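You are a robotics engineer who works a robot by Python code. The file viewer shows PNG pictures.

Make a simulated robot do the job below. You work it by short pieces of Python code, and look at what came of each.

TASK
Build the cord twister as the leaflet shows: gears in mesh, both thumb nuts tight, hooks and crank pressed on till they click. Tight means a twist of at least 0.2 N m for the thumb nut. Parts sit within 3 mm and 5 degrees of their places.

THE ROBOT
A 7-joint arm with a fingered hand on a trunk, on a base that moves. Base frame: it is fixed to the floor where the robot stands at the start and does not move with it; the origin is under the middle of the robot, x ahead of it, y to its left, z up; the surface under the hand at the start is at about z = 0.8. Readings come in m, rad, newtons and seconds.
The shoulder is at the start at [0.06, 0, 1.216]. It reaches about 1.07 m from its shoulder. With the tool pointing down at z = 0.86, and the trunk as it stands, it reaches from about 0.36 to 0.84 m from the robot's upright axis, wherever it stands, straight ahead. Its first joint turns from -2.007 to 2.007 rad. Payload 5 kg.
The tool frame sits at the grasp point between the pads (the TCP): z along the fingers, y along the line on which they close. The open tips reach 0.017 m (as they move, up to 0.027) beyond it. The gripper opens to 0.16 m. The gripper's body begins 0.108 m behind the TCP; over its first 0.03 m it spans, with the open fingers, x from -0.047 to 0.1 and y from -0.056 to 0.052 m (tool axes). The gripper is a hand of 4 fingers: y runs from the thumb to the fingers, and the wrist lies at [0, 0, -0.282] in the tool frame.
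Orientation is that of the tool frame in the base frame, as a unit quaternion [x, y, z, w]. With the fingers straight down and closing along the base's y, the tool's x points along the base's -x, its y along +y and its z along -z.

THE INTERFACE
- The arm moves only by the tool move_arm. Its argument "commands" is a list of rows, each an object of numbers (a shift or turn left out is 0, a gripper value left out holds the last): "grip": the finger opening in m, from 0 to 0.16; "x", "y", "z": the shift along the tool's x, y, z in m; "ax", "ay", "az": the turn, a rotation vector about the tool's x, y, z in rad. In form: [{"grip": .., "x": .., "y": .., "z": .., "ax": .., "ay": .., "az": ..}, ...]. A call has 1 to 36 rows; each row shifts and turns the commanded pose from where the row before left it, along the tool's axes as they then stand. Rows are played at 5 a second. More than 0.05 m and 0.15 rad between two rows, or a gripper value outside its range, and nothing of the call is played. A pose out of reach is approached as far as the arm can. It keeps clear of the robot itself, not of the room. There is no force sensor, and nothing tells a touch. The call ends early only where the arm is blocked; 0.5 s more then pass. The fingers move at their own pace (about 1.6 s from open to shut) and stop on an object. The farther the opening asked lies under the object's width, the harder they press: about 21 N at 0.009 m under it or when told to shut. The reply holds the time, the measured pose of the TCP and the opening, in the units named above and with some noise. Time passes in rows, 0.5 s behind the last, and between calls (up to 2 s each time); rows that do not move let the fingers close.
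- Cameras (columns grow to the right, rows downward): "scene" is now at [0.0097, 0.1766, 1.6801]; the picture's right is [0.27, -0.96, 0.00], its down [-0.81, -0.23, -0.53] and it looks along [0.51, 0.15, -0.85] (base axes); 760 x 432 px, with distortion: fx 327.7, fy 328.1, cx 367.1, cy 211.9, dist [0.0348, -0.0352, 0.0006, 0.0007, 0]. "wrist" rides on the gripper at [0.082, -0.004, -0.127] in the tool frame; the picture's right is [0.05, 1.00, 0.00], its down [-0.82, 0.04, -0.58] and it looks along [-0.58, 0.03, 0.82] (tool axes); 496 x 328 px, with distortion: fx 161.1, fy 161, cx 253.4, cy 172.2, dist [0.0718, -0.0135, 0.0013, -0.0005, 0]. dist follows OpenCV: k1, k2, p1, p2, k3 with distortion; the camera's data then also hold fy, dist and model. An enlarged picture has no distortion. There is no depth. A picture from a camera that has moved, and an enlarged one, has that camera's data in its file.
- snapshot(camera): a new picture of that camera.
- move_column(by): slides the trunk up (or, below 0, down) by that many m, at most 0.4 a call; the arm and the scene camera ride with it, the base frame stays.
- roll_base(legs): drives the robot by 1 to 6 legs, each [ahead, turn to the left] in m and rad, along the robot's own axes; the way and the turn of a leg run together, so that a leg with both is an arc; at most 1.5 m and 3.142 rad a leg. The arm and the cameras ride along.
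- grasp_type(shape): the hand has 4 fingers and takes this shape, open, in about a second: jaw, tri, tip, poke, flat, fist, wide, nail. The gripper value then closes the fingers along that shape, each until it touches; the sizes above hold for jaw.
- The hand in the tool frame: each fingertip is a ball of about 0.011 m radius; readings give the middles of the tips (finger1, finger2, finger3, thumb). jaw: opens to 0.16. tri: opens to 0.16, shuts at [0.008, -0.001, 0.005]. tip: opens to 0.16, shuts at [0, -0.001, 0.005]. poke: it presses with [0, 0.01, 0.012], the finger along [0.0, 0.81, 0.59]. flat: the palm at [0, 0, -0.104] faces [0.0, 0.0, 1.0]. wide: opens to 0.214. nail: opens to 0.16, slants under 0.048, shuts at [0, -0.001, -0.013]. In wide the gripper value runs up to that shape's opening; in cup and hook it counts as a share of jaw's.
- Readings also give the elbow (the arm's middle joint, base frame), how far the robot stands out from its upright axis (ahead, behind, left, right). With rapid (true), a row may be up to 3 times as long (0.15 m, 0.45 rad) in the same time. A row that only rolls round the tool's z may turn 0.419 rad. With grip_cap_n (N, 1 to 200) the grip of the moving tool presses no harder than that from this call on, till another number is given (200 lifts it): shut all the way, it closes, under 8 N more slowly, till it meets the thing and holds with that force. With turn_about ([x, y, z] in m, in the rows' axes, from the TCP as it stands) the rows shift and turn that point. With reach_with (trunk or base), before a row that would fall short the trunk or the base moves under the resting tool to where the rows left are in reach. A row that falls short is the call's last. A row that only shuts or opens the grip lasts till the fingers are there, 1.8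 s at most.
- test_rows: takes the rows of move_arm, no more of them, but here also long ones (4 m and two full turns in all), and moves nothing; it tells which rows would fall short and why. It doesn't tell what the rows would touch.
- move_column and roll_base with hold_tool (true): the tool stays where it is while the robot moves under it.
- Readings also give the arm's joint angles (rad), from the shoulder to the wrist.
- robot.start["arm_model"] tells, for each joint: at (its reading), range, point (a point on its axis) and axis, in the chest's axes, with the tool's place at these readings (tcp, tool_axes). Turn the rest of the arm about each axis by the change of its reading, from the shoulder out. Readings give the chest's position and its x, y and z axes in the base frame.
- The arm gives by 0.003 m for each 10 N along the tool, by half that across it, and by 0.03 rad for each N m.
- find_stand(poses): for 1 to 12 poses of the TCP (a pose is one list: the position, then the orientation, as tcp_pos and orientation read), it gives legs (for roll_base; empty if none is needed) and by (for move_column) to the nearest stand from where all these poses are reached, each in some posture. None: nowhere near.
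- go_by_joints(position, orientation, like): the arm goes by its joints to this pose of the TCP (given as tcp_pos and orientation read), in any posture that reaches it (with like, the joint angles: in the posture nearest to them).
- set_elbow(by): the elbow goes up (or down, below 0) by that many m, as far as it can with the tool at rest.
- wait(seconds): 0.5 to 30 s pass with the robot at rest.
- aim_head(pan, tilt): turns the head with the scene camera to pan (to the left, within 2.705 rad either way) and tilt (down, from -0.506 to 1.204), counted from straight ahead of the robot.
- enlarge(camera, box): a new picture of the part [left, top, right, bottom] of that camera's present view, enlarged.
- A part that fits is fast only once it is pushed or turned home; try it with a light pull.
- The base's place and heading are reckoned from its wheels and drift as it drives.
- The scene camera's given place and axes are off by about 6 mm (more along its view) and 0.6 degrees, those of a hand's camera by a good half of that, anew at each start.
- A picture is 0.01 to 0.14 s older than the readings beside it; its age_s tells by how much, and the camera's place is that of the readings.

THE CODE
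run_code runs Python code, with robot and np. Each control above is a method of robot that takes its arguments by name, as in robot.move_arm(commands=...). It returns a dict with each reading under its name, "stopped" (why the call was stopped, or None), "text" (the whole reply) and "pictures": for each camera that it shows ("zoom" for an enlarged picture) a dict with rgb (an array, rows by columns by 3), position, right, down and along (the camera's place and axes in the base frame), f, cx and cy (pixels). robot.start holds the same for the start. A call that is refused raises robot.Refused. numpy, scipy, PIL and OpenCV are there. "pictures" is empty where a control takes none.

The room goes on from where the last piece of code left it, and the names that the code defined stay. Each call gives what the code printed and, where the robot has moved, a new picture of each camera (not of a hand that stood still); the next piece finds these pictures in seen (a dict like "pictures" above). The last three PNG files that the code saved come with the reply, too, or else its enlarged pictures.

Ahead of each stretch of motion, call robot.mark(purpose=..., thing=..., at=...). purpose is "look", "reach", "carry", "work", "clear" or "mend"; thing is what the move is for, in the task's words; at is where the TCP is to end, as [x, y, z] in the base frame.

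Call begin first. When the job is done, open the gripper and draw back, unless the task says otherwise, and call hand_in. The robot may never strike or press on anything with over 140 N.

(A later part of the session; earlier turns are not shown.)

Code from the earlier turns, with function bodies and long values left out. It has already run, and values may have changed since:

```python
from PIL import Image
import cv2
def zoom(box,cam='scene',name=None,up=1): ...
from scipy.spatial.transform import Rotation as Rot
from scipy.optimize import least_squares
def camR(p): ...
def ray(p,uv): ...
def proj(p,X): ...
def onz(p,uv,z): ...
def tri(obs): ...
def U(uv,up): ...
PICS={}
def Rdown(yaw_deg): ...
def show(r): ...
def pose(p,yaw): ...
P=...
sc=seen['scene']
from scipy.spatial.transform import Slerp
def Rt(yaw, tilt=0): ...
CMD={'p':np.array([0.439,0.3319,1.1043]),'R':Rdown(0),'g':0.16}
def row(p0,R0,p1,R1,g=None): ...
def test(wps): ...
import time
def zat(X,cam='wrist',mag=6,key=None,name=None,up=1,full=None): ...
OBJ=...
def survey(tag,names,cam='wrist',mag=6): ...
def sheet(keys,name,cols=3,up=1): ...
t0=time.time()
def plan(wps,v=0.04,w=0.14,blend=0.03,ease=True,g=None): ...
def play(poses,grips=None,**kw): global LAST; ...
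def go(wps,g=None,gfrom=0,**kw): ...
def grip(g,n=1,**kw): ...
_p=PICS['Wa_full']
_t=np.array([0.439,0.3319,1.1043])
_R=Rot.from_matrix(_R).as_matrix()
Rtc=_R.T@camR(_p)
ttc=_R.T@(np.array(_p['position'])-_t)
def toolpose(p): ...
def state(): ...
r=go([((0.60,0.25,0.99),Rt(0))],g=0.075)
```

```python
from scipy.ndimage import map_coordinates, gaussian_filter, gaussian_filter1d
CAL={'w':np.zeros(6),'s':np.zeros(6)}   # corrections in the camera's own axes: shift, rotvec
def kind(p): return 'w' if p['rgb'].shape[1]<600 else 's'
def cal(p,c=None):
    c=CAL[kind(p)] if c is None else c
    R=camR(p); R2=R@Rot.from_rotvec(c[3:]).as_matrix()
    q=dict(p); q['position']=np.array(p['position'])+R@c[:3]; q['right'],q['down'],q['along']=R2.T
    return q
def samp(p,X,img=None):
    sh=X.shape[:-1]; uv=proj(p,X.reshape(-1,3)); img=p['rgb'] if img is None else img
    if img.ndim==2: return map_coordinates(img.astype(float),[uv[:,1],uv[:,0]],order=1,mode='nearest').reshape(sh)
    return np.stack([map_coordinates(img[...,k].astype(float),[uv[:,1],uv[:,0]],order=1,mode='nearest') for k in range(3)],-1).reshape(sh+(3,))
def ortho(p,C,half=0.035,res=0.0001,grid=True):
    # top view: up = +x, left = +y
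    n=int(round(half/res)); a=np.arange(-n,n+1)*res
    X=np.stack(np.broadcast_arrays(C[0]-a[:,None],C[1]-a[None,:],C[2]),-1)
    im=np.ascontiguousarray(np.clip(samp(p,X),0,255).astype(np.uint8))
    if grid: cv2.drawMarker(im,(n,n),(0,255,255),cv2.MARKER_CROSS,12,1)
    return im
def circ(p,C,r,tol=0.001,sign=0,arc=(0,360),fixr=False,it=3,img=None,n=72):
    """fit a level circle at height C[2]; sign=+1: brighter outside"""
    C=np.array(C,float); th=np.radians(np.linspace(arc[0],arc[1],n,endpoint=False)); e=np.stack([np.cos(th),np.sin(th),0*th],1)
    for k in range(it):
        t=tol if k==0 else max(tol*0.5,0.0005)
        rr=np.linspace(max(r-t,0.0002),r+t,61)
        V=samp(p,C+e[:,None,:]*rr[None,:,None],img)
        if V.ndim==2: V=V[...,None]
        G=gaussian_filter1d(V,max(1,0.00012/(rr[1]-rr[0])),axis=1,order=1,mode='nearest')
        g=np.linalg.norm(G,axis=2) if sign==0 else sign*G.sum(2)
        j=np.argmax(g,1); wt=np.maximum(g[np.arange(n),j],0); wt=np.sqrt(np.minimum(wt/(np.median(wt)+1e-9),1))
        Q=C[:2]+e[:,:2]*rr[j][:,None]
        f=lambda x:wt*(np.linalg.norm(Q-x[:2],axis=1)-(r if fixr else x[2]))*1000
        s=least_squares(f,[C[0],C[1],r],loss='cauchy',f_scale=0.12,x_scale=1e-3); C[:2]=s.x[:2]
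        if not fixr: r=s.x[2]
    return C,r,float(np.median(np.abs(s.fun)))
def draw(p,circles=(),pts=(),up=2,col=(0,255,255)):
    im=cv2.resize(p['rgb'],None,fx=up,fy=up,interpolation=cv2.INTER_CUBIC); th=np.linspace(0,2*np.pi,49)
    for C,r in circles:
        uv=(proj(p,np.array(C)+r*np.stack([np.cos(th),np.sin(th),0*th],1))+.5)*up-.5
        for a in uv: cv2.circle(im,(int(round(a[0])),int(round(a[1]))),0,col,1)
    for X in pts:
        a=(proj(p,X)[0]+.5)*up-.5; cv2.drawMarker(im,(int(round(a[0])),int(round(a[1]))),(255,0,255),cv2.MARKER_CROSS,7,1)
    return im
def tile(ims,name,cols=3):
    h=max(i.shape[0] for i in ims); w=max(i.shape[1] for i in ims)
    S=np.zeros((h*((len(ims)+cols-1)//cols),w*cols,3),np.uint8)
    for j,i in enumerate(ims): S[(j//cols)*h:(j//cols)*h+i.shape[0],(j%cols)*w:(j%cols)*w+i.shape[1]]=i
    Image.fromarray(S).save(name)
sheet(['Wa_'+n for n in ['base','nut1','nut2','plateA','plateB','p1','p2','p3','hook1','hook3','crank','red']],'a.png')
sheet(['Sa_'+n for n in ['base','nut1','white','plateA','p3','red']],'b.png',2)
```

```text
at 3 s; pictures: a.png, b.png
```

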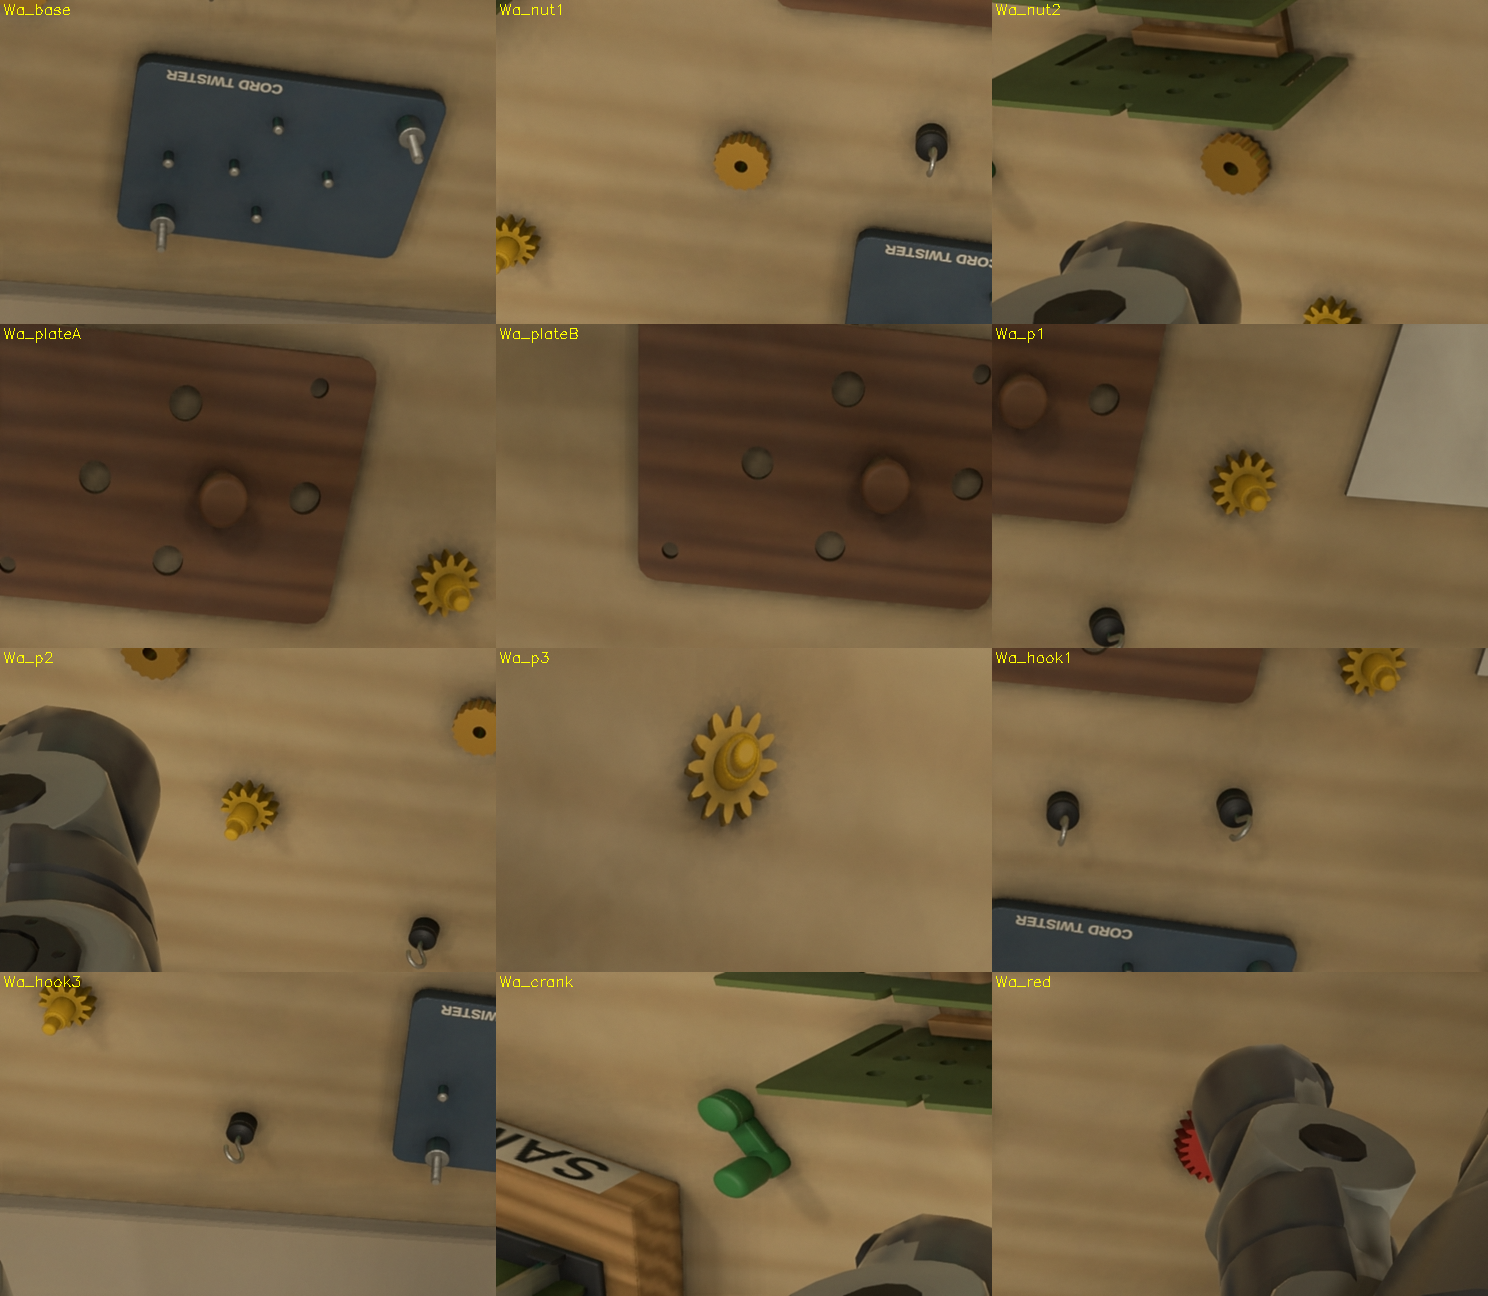

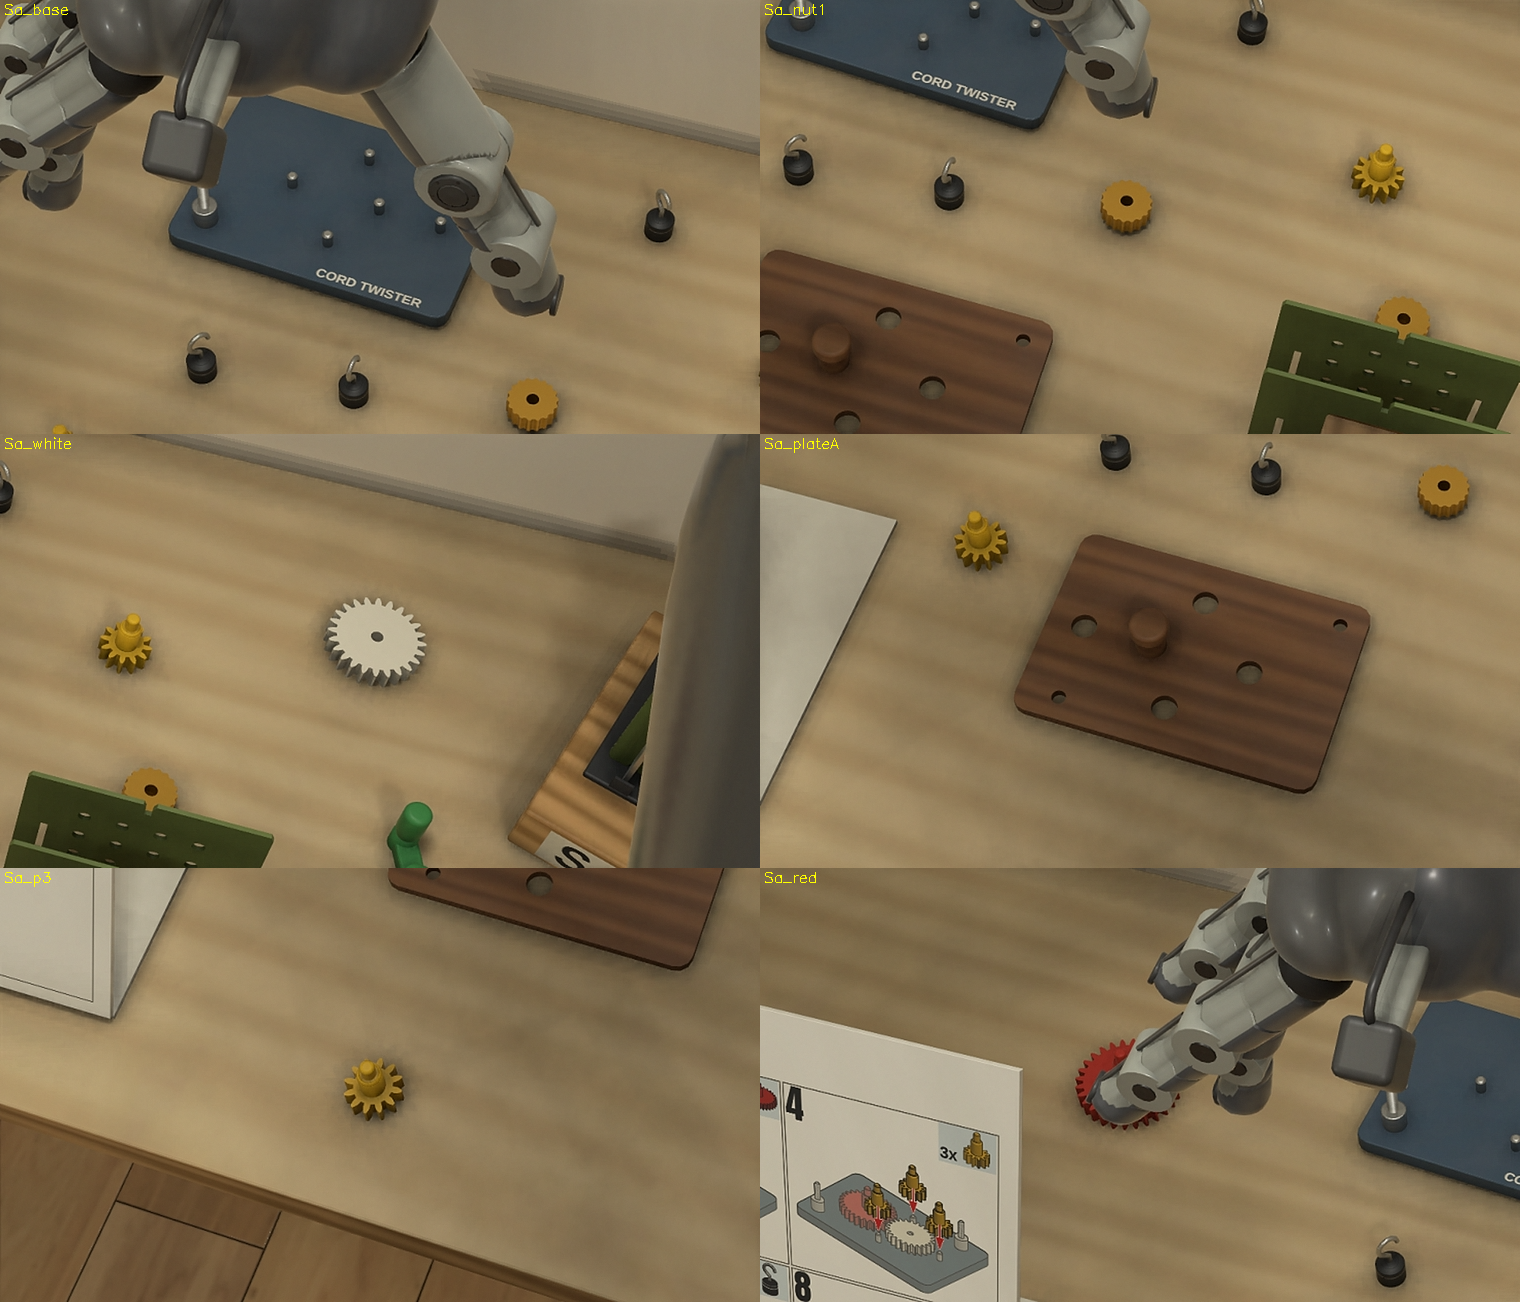

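```python
OBS={}
def ob(key,name,uv,off=(0,0),s=1.0): OBS[(key,name)]=(np.array(uv,float)-off,s)
for n,uv in dict(pinNear=(278.5,128.5),pinEnd=(168.5,162),pinC=(234.5,171),pinR=(328,182),pinFar=(256.5,218),stud1=(418,159),stud2=(161.5,247),col1=(412,139),col2=(162,225)).items(): ob('Wa_base',n,uv)
ob('Wa_nut1','nut1',(741,166),(496,0)); ob('Wa_nut2','nut2',(1230.5,168.5),(992,0)); ob('Wa_p1','p1',(1259,503),(992,324)); ob('Wa_p2','p2',(231.5,834),(0,648)); ob('Wa_p3','p3',(746,750),(496,648))
ob('Wa_crank','hub',(719,1110),(496,972),2); ob('Wa_crank','cknob',(731,1183),(496,972),2)
for n,uv in dict(pinNear=(313.5,99.5),pinEnd=(132.5,157.5),pinR=(371.5,191.5),stud2=(118,292),col2=(110,260)).items(): ob('Wb_base',n,uv)
ob('Wb_stud1','stud1',(766,192),(496,0)); ob('Wb_stud1','col1',(739,167),(496,0)); ob('Wb_nut1','nut1',(249,486),(0,324)); ob('Wb_nut2','nut2',(739,488),(496,324)); ob('Wb_p2','p2',(1216,516),(992,324)); ob('Wb_white','white',(231,1131),(0,972))
ob('Wb_crank','hub',(712,1093),(496,972),3); ob('Wb_crank','cknob',(731,1217),(496,972),3); ob('Wb_red','red',(1260,1178),(992,972),2)
for n,uv in dict(pinR=(292,177),pinFar=(369.5,154),pinC=(379,203),pinNear=(327.5,235),pinEnd=(440.5,221.5),stud1=(202,184.5),col1=(204.5,207),nut1=(532.5,399)).items(): ob('Sb_base',n,uv)
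ob('Sb_red','red',(1120,187),(760,0)); ob('Sa_nut1','nut2',(1403.5,318.5),(760,0)); ob('Sa_white','p2',(133,619),(0,434)); ob('Sa_white','white',(377,636.5),(0,434)); ob('Sa_white','cknob',(418,813),(0,434),2)
ob('Sa_plateA','p1',(974.5,517),(760,434)); ob('Sa_p3','p3',(367.5,1068),(0,868))
for n,(a,b) in dict(h_end=((1084.5,626.5),(305,498)),h_far=((1205.5,602.5),(167.5,560.5)),h_near=((1164.5,707.5),(186,403.5)),h_red=((1249.5,672),(95,477)),h_s1=((1058.5,696.5),(319.5,388)),h_s2=((1340,624),(7,564.5)),knob=((1148,626),(224,503))).items():
    ob('Sa_plateA',n,a,(760,434)); ob('Wa_plateA',n,b,(0,324))
def BA(sig_stop=(0.0002,0.0004),verbose=True,prior=None):
    global PT,STOP
    names=sorted({n for k,n in OBS}); names=[n for n in names if len({k.split('_')[0] for k,m in OBS if m==n})>1]
    stops=sorted({k.split('_')[0] for k,n in OBS if k[0]=='W'})
    X0=np.array([tri([(cal(PICS[k]),OBS[(k,m)][0]) for k,m in OBS if m==n])[0] for n in names])
    items=[(k,n) for k,n in OBS if n in names]; keys=sorted({k for k,n in items})
    def f(x):
        cw,cs=x[:6],x[6:12]; st=x[12:12+6*len(stops)].reshape(-1,6); X=x[12+6*len(stops):].reshape(-1,3); res=[]
        q={k:cal(PICS[k],cs if k[0]=='S' else cw+st[stops.index(k.split('_')[0])]) for k in keys}
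        for k,n in items: res+=list((proj(q[k],X[names.index(n)])[0]-OBS[(k,n)][0])/OBS[(k,n)][1])
        res+=list(cw/np.array([.002,.002,.003,.005,.005,.005]))+list(cs/np.array([.004,.004,.008,.008,.008,.008]))+list((st/np.repeat(sig_stop,3)).ravel())
        if prior: res+=list(prior(dict(zip(names,X))))
        return np.array(res)
    s=least_squares(f,np.r_[CAL['w'],CAL['s'],np.zeros(6*len(stops)),X0.ravel()],x_scale=1e-3,loss='soft_l1',f_scale=2)
    x=s.x; sd=np.sqrt(np.diag(np.linalg.inv(s.jac.T@s.jac)))
    CAL['w'],CAL['s']=x[:6],x[6:12]; o=12+6*len(stops)
    PT=dict(zip(names,x[o:].reshape(-1,3))); STOP=dict(zip(stops,x[12:o].reshape(-1,6)))
    print('cost',s.cost,'n',len(items)); print('w',x[:6]*1000,'+-',sd[:6]*1000); print('s',x[6:12]*1000,'+-',sd[6:12]*1000)
    if verbose:
        for k in stops: print(k,STOP[k]*1000)
        for i,n in enumerate(names): print(n,PT[n],'+-',(sd[o+3*i:o+3*i+3]*1000).round(1),[(k.split('_')[0],tuple(s.fun[2*j:2*j+2].round(1).tolist())) for j,(k,m) in enumerate(items) if m==n and np.abs(s.fun[2*j:2*j+2]).max()>1])
BA()
```

```text
cost 7.290736256705655 n 59
w [ 0.8867  0.471  -0.6079  5.5887  0.963  -2.0588] +- [1.9453 1.9247 2.8438 2.6608 2.2837 4.0091]
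s [ 3.4495  2.5808  3.0661 -3.5351  1.972   9.9577] +- [2.9998 3.2177 3.4596 3.4604 3.0979 3.946 ]
Wa [ 0.0259 -0.0299  0.0165  0.0786  0.0053 -0.0243]
Wb [-0.0172  0.0347 -0.0192 -0.047   0.0008  0.0114]
cknob [ 0.5609 -0.0301  0.831 ] +- [2.5 2.6 3.2] []
col1 [0.6543 0.4498 0.8241] +- [2.7 2.4 3.1] [('Wa', (-0.2, -1.2)), ('Sb', (-0.0, -1.0))]
col2 [0.7228 0.3201 0.8233] +- [3.  2.3 3.7] []
h_end [0.4571 0.4055 0.8057] +- [2.8 2.6 4.2] []
h_far [0.4858 0.3496 0.8075] +- [2.8 2.4 4.1] []
h_near [0.4237 0.3525 0.8056] +- [2.6 2.5 3.8] []
h_red [0.4533 0.3171 0.8068] +- [2.6 2.4 3.8] []
h_s1 [0.415  0.4047 0.8072] +- [2.6 2.6 3.9] []
h_s2 [0.4912 0.28   0.8082] +- [2.7 2.4 3.8] []
hub [ 0.5361 -0.0399  0.8094] +- [2.5 3.5 3.9] []
knob [0.4566 0.37   0.8235] +- [2.7 2.5 4. ] []
nut1 [0.5832 0.2476 0.8146] +- [2.5 2.3 3.1] []
nut2 [0.5501 0.0964 0.8143] +- [2.4 2.4 3. ] [('Wa', (1.2, -0.3))]
p1 [0.4886 0.4723 0.8343] +- [3.  2.8 4.7] []
p2 [0.6389 0.1221 0.8318] +- [2.5 2.3 3.2] []
p3 [0.3008 0.3941 0.8342] +- [2.5 2.6 3.4] []
pinC [0.6857 0.3586 0.8188] +- [5.3 2.5 6.5] []
pinEnd [0.6818 0.3224 0.8186] +- [2.8 2.3 3.4] []
pinFar [0.7193 0.3734 0.8181] +- [6.2 2.6 7.2] []
pinNear [0.6564 0.3799 0.8185] +- [2.7 2.4 3.2] []
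pinR [0.6912 0.4107 0.8183] +- [2.8 2.4 3.2] []
red [0.647  0.6078 0.8309] +- [2.9 2.8 3.4] []
stud1 [0.6545 0.4498 0.8418] +- [2.7 2.4 3.1] []
stud2 [0.7249 0.3208 0.8399] +- [3.  2.3 3.6] []
white [ 0.6777 -0.0055  0.8094] +- [2.6 2.5 3.2] []
at 3 s; pictures: none, as the robot has not moved
```

```python
z1=zoom([0,0,260,150],name='a.png',up=1.3); z2=zoom([0,150,200,330],name='b.png',up=1.3); z3=zoom([560,100,760,432],name='c.png',up=1.3)
```

```text
at 3 s; pictures: a.png, b.png, c.png
```

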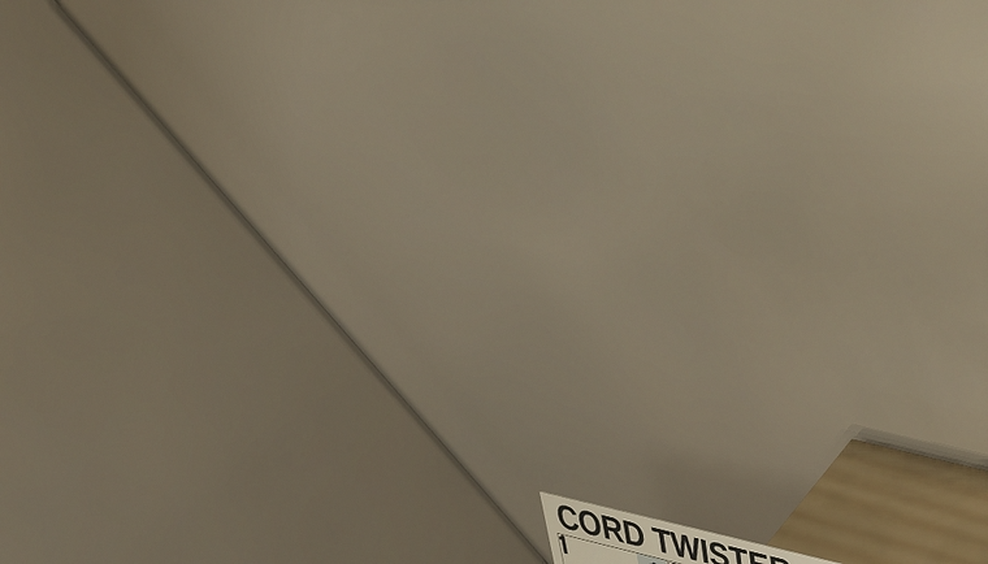

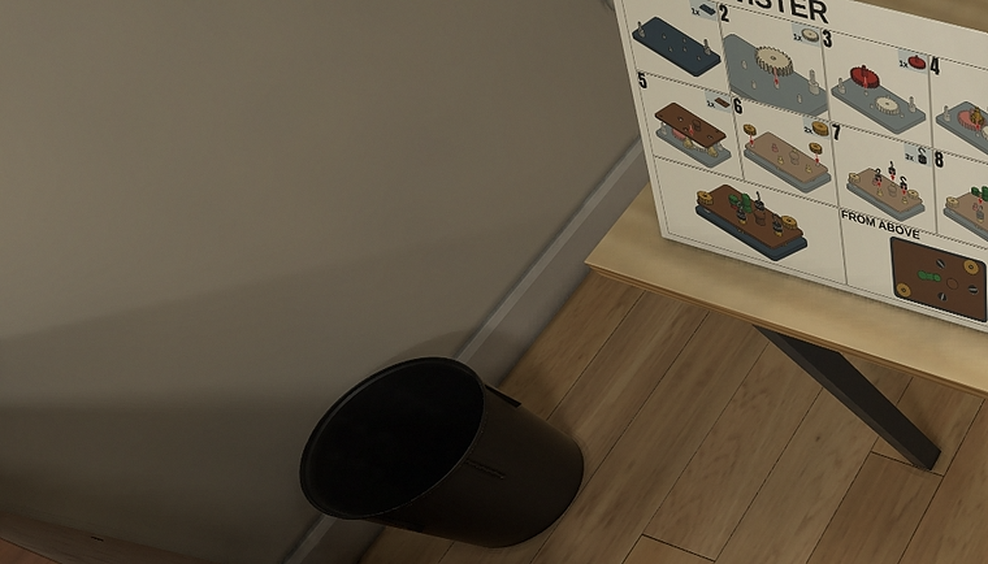

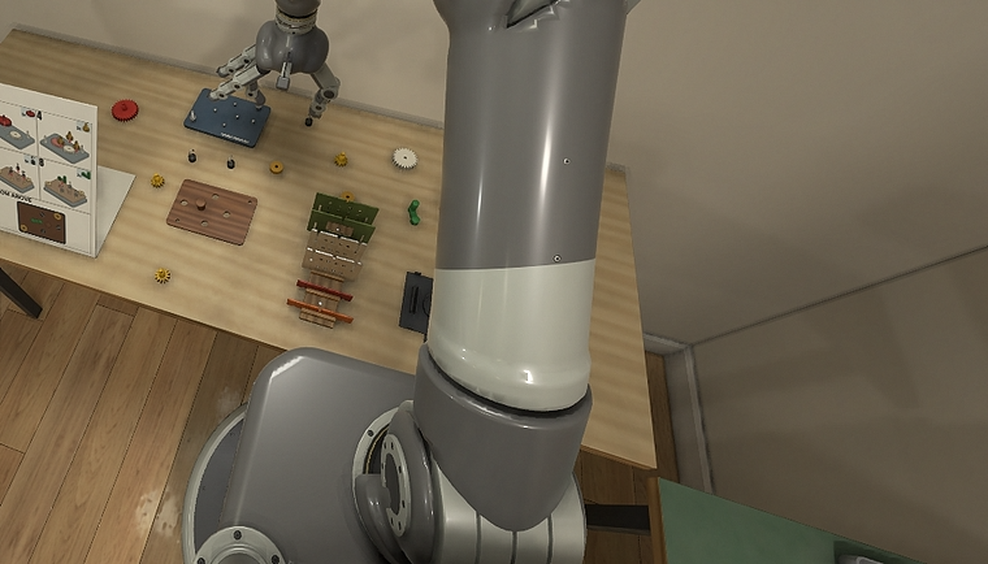

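```python
print('floor corner',onz(cal(z3),U((664,357),1.3),0), 'skirt top',onz(cal(z3),U((690,345),1.3),0.1))
yl=onz(cal(z2),U((560,308),1.3),0); print('left skirting',yl)
o,d=ray(cal(z1),U((300,283),1.3)); print('left corner',o+d*((yl[1]+0.015-o[1])/d[1]))
print('table far',onz(cal(z1),U((851,438),1.3),0.798),onz(cal(z3),U((624,177),1.3),0.798))
r=go([((0.678,-0.005,0.885),Rt(-35))])
survey('Wc',['white','nut2','p2','hook3','crank','nut1','base','stud2'])
sheet(['Wc_'+n for n in ['white','nut2','p2','hook3','crank','nut1','base','stud2']],'a.png')
```

```text
floor corner [ 0.735  -1.0431  0.    ] skirt top [ 0.7509 -1.0528  0.1   ]
left skirting [0.414  1.7548 0.    ]
left corner [0.8817 1.7698 0.8232]
table far [0.8304 0.9894 0.798 ] [ 0.7557 -0.4454  0.798 ]
t 5.1 tcp [0.678, -0.0044, 0.8852] yaw -35.28 zax [0. 0.] open 0.0753 stopped None
  q [0.084, 0.887, 0.11, 1.518, -0.351, 0.866, -1.108] tips [[0.0306, 0.1252, -0.0138], [0.0001, 0.0477, 0.0056], [-0.0304, 0.125, -0.015], [0.0001, -0.0507, 0.0037]]
  cam-derived tcp [ 0.6779 -0.0037  0.8854]  minus cmd mm [-0.1345  1.2885  0.376 ]  rot err deg [-0.0283  0.0296 -0.1503]
at 5 s; pictures: scene, wrist, a.png
```

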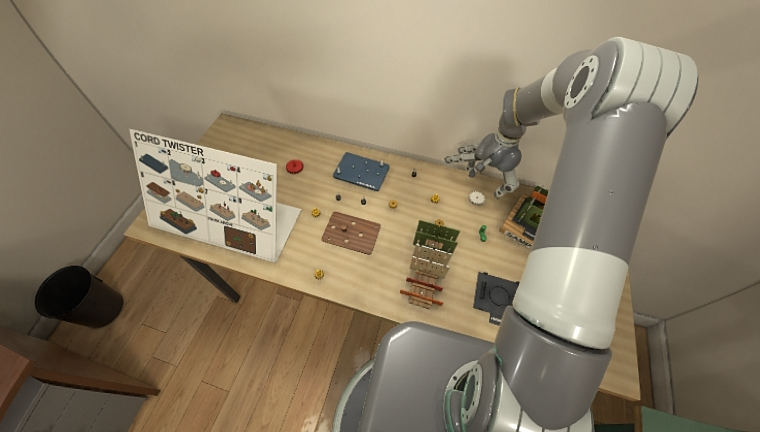

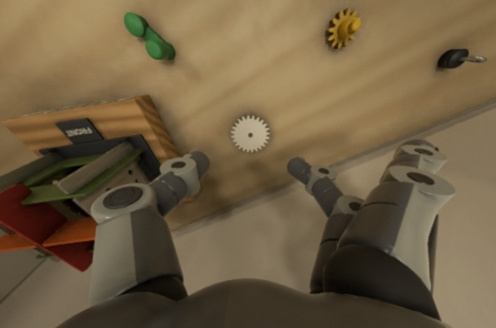

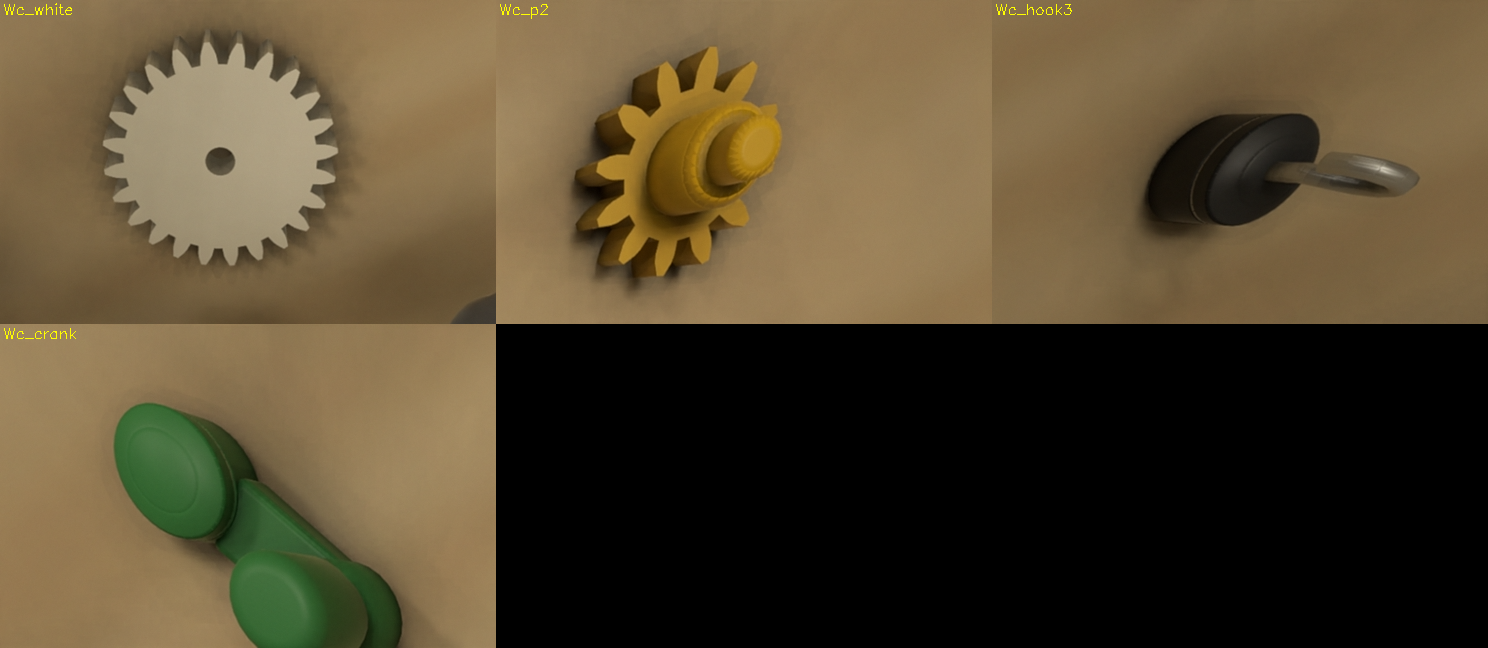

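```python
def obc(key,name,X,r,s=0.5,**kw):
    p=cal(PICS[key]); uv0=OBS[(key,name)][0] if (key,name) in OBS else proj(p,X)[0]
    C,rr,e=circ(p,onz(p,uv0,X[2]),r,**kw); OBS[(key,name)]=(proj(p,C)[0],s); print(key,name,C,'r %.2f e %.3f'%(rr*1000,e),'moved px',(OBS[(key,name)][0]-uv0).round(1)); return C,rr
ob('Wc_white','white',(220,161)); ob('Wc_p2','p2',(760,141),(496,0),1.5); ob('Wc_crank','hub',(164,469),(0,324),2); ob('Wc_crank','cknob',(270,601),(0,324),3)
for k,n in list(OBS):
    if n in('white','nut1','nut2'): obc(k,n,PT[n],0.0032,sign=1,tol=0.0012)
    if n.startswith('h_'): obc(k,n,PT[n],0.004 if 's' in n else 0.007,tol=0.001,s=0.8)
BA()
ims=[ortho(cal(PICS['Wc_white']),PT['white'],0.03),ortho(cal(PICS['Wb_white']),PT['white'],0.03),ortho(cal(PICS['Wc_p2']),np.r_[PT['p2'][:2],PT['white'][2]],0.03),ortho(cal(PICS['Wb_nut1']),PT['nut1'],0.03)]
tile(ims,'a.png',2)
```

```text
Wa_nut1 nut1 [0.5832 0.2472 0.8146] r 3.20 e 0.048 moved px [-0.6  0.2]
Wa_nut2 nut2 [0.5502 0.0958 0.8143] r 3.25 e 0.035 moved px [-0.2 -0.3]
Wb_nut1 nut1 [0.5832 0.2476 0.8146] r 3.29 e 0.019 moved px [-0.2  0.1]
Wb_nut2 nut2 [0.5501 0.0965 0.8143] r 3.31 e 0.020 moved px [-0.5 -0. ]
Wb_white white [ 0.6776 -0.0055  0.8094] r 3.18 e 0.022 moved px [-0.3 -0. ]
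Sb_base nut1 [0.5835 0.2477 0.8146] r 3.28 e 0.059 moved px [-0.  -0.3]
Sa_nut1 nut2 [0.5501 0.0966 0.8143] r 3.34 e 0.074 moved px [-0.3 -0.1]
Sa_white white [ 0.678  -0.0054  0.8094] r 3.24 e 0.057 moved px [-0.3 -0.2]
Sa_plateA h_end [0.4575 0.406  0.8057] r 6.65 e 0.052 moved px [-0.9 -0.9]
Wa_plateA h_end [0.4572 0.4053 0.8057] r 6.62 e 0.054 moved px [-0.6  0.1]
Sa_plateA h_far [0.4856 0.3498 0.8075] r 6.58 e 0.059 moved px [-0.5  0.2]
Wa_plateA h_far [0.4858 0.3496 0.8075] r 6.56 e 0.066 moved px [-0.2 -0.1]
Sa_plateA h_near [0.4239 0.3529 0.8056] r 6.61 e 0.057 moved px [-0.8 -0.5]
Wa_plateA h_near [0.4236 0.3522 0.8056] r 6.66 e 0.034 moved px [-0.8 -0.6]
Sa_plateA h_red [0.4532 0.3173 0.8068] r 6.61 e 0.052 moved px [-0.6  0.2]
Wa_plateA h_red [0.4533 0.3169 0.8068] r 6.63 e 0.049 moved px [-0.5 -0.2]
Sa_plateA h_s1 [0.4148 0.405  0.8072] r 3.65 e 0.051 moved px [-0.4  0.2]
Wa_plateA h_s1 [0.415  0.4044 0.8072] r 3.62 e 0.047 moved px [-0.3 -0.2]
Sa_plateA h_s2 [0.4907 0.28   0.8082] r 3.58 e 0.063 moved px [-0.2  0.9]
Wa_plateA h_s2 [0.4911 0.2801 0.8082] r 3.57 e 0.076 moved px [ 0.1 -0.1]
Wc_white white [ 0.6765 -0.0069  0.8094] r 3.23 e 0.009 moved px [-0.2  0.1]
cost 12.285914397771528 n 63
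w [ 3.0116 -0.9583 -2.611   7.367  -0.1824 -4.6786] +- [1.4307 1.5875 2.472  2.435  1.6172 3.0611]
s [ 2.5495  2.1951  1.2561 -5.8091  1.062   7.4443] +- [2.4998 2.9821 2.5251 3.0754 2.3962 2.9878]
Wa [ 0.0699 -0.0032  0.0624  0.011   0.1098 -0.0528]
Wb [-0.0808  0.0111 -0.1375  0.0263 -0.1118 -0.0518]
Wc [ 0.0345 -0.0171  0.0583  0.0007  0.0008  0.0776]
cknob [ 0.5582 -0.0287  0.8328] +- [1.2 1.1 2.9] []
col1 [0.6511 0.4512 0.8241] +- [1.6 1.6 3.2] [('Wa', (-0.3, -1.3)), ('Sb', (-0.1, -1.0))]
col2 [0.72   0.3216 0.8232] +- [2.2 1.6 3.8] []
h_end [0.4536 0.4063 0.8077] +- [1.5 1.4 3.8] []
h_far [0.4827 0.3508 0.8078] +- [1.6 1.2 3.7] []
h_near [0.4202 0.3533 0.8077] +- [1.3 1.2 3.5] []
h_red [0.4501 0.3181 0.8076] +- [1.4 1.2 3.5] []
h_s1 [0.4118 0.4057 0.8074] +- [1.4 1.3 3.6] []
h_s2 [0.4886 0.2811 0.8072] +- [1.4 1.2 3.4] []
hub [ 0.533  -0.0372  0.8128] +- [1.2 1.1 2.9] [('Wa', (-1.0, 0.6)), ('Wb', (0.2, -1.0))]
knob [0.4536 0.3712 0.8237] +- [1.6 1.3 3.9] []
nut1 [0.5802 0.2488 0.8157] +- [1.2 1.2 3. ] []
nut2 [0.5473 0.0977 0.8158] +- [1.1 1.1 2.8] [('Wa', (1.4, -0.0))]
p1 [0.4853 0.4734 0.8346] +- [2.  1.9 4.6] []
p2 [0.6355 0.1239 0.8336] +- [1.3 1.2 2.9] []
p3 [0.2976 0.395  0.8348] +- [1.2 1.2 3.2] []
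pinC [0.6831 0.3602 0.8184] +- [4.7 1.7 6.4] []
pinEnd [0.6789 0.3239 0.8187] +- [1.8 1.5 3.5] []
pinFar [0.7164 0.375  0.8179] +- [5.6 1.9 7. ] []
pinNear [0.6533 0.3814 0.8186] +- [1.6 1.5 3.3] []
pinR [0.6881 0.4122 0.8182] +- [1.7 1.7 3.4] []
red [0.6435 0.6094 0.8305] +- [2.  2.1 3.5] []
stud1 [0.6512 0.4513 0.8419] +- [1.6 1.6 3.2] []
stud2 [0.7221 0.3224 0.8398] +- [2.2 1.6 3.7] []
white [ 0.6747 -0.0036  0.8114] +- [1.3 1.2 2.9] []
at 5 s; pictures: a.png
```

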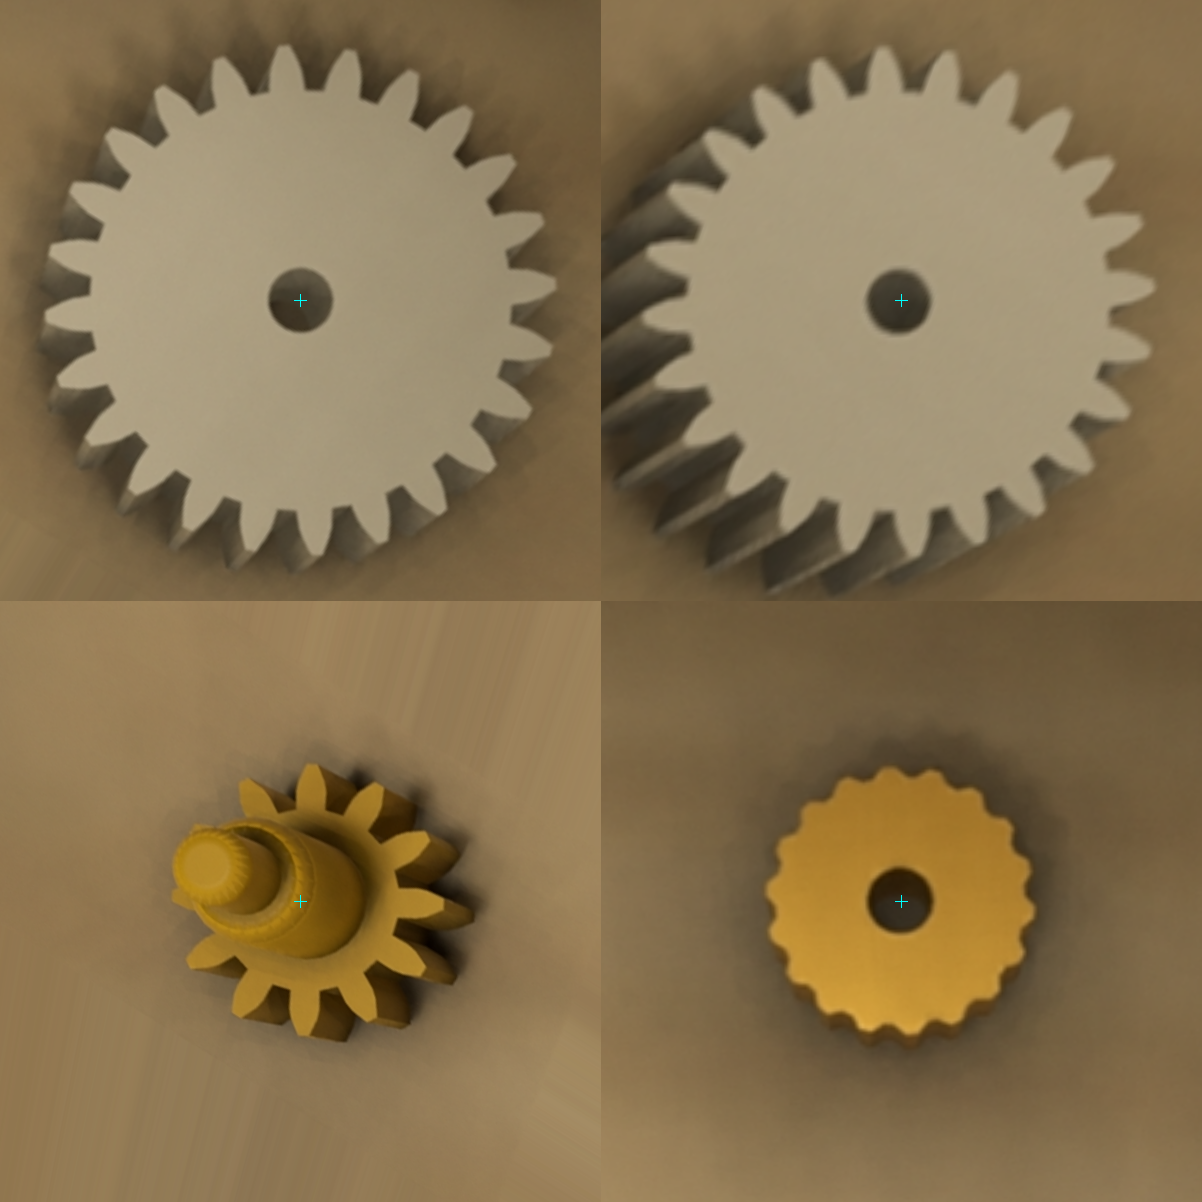

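```python
def tp():
    return toolpose(robot.snapshot(camera='wrist')['pictures']['wrist'])
def sphere_circle(p,C,r):
    o=np.array(p['position']); d=C-o; L=np.linalg.norm(d); d/=L
    a=np.cross(d,[0,0,1.]); a/=np.linalg.norm(a); b=np.cross(d,a); th=np.linspace(0,2*np.pi,60)
    return C-d*r*r/L+r*np.sqrt(1-(r/L)**2)*(np.outer(np.cos(th),a)+np.outer(np.sin(th),b))
def dots(p,X,up=2,col=(0,255,255),im=None):
    if im is None: im=cv2.resize(p['rgb'],None,fx=up,fy=up,interpolation=cv2.INTER_CUBIC)
    for a in (proj(p,X)+.5)*up-.5: cv2.circle(im,(int(round(a[0])),int(round(a[1]))),1,col,-1)
    return im
t,R=tp(); tips=np.array(LAST['fingertips']); ims=[];ims2=[]
for i in (3,1):
    C=t+R@tips[i]; z=zat(C,key='Wc_tip%d'%i); 
    im=dots(cal(z),sphere_circle(cal(z),C,0.011),up=1.5); im=dots(z,sphere_circle(z,C,0.011),up=1.5,col=(255,0,0),im=im); ims.append(im)
z=zat(t,cam='scene',key='Sc_hand'); im=None
for i in range(4): im=dots(cal(z),sphere_circle(cal(z),t+R@tips[i],0.011),up=2,im=im)
tile(ims,'a.png',2); Image.fromarray(im).save('b.png')
```

```text
at 5 s; pictures: a.png, b.png
```

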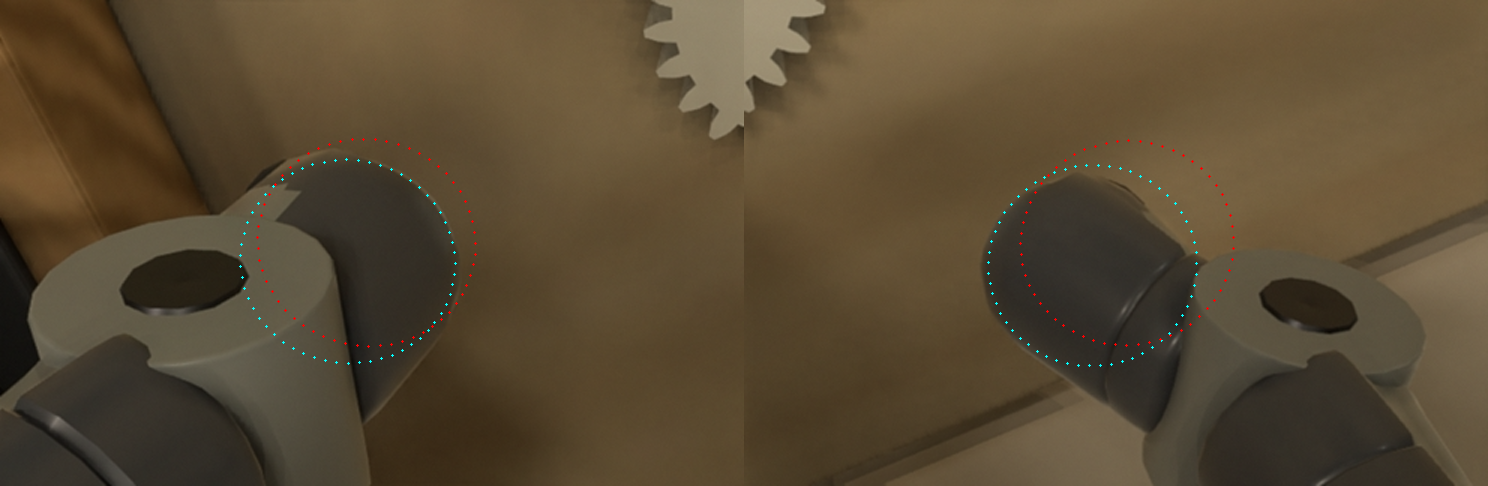

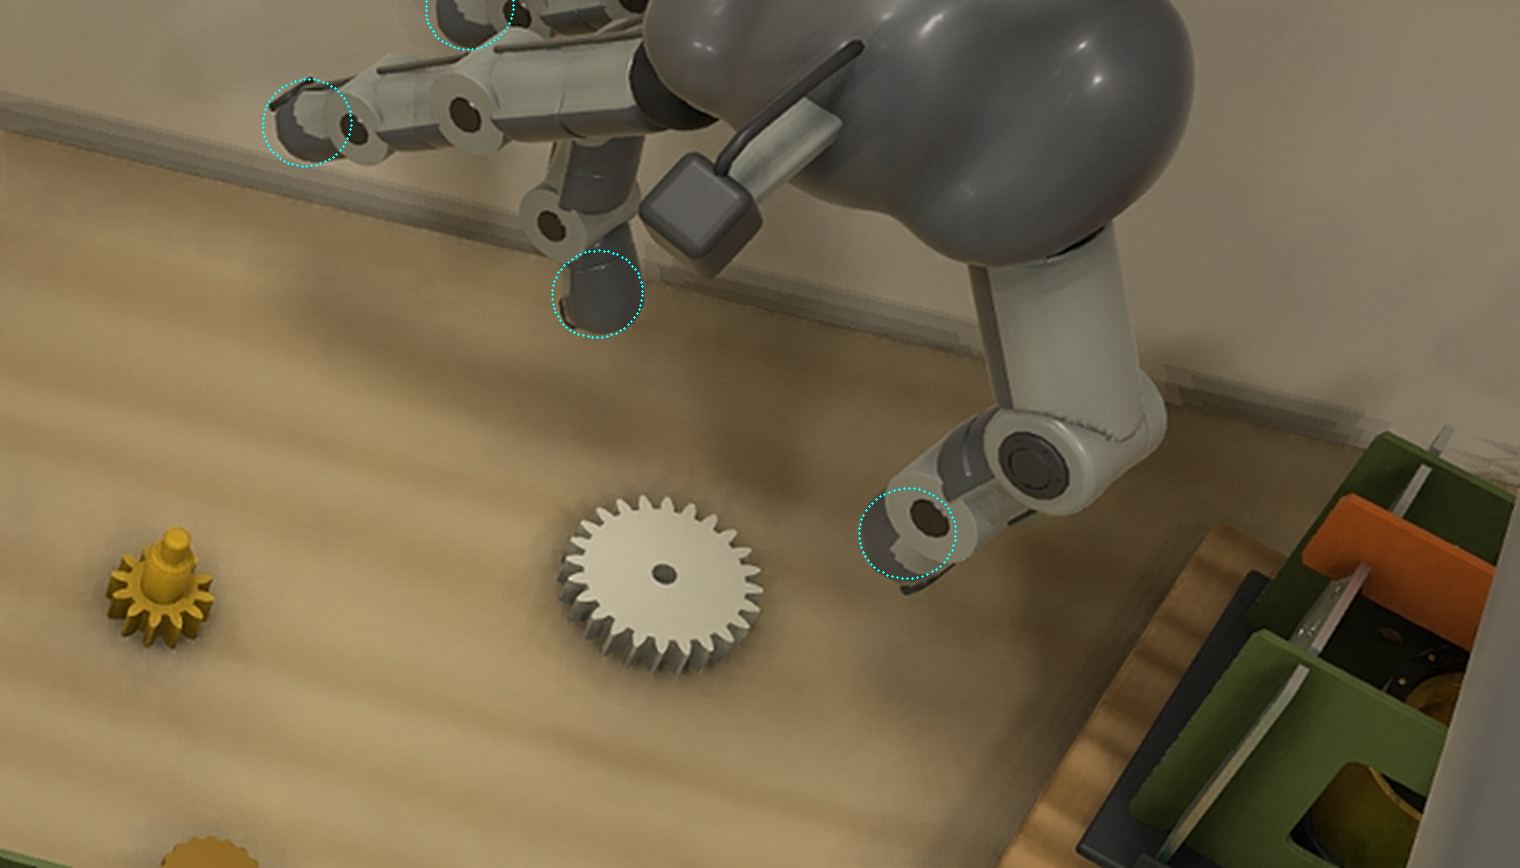

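```python
EOFF=np.array([-0.0001,0.0011,0.0])
R=Rt(-34); T=np.r_[PT['white'][:2],0.8185]+R@np.array([0,0.001,0])-EOFF
robot.mark(purpose='reach',thing='white gear',at=T.tolist())
r=go([(T+[0,0,0.012],R,0.025),(T,R,0.006)],g=0.066,blend=0.004)
survey('Wd',['white','p2','crank'],mag=4)
t,R_=tp(); z=zat(t,cam='scene',key='Sd_hand',name='b.png',up=1.5)
zoom([170,110,330,220],cam='wrist',name='a.png',up=2)
```

```text
t 6.7 tcp [0.6767, -0.0031, 0.8194] yaw -34.30 zax [0. 0.] open 0.0659 stopped None
  q [0.079, 1.005, 0.105, 1.492, -0.342, 0.757, -1.073] tips [[0.0298, 0.1217, -0.0126], [0.0003, 0.0427, 0.0068], [-0.0304, 0.122, -0.013], [-0.0003, -0.0452, 0.0037]]
  cam-derived tcp [ 0.6763 -0.0042  0.8187]  minus cmd mm [ 0.8894 -0.2472  0.164 ]  rot err deg [-0.0012 -0.1409 -0.3349]
at 7 s; pictures: scene, wrist, b.png, a.png
```

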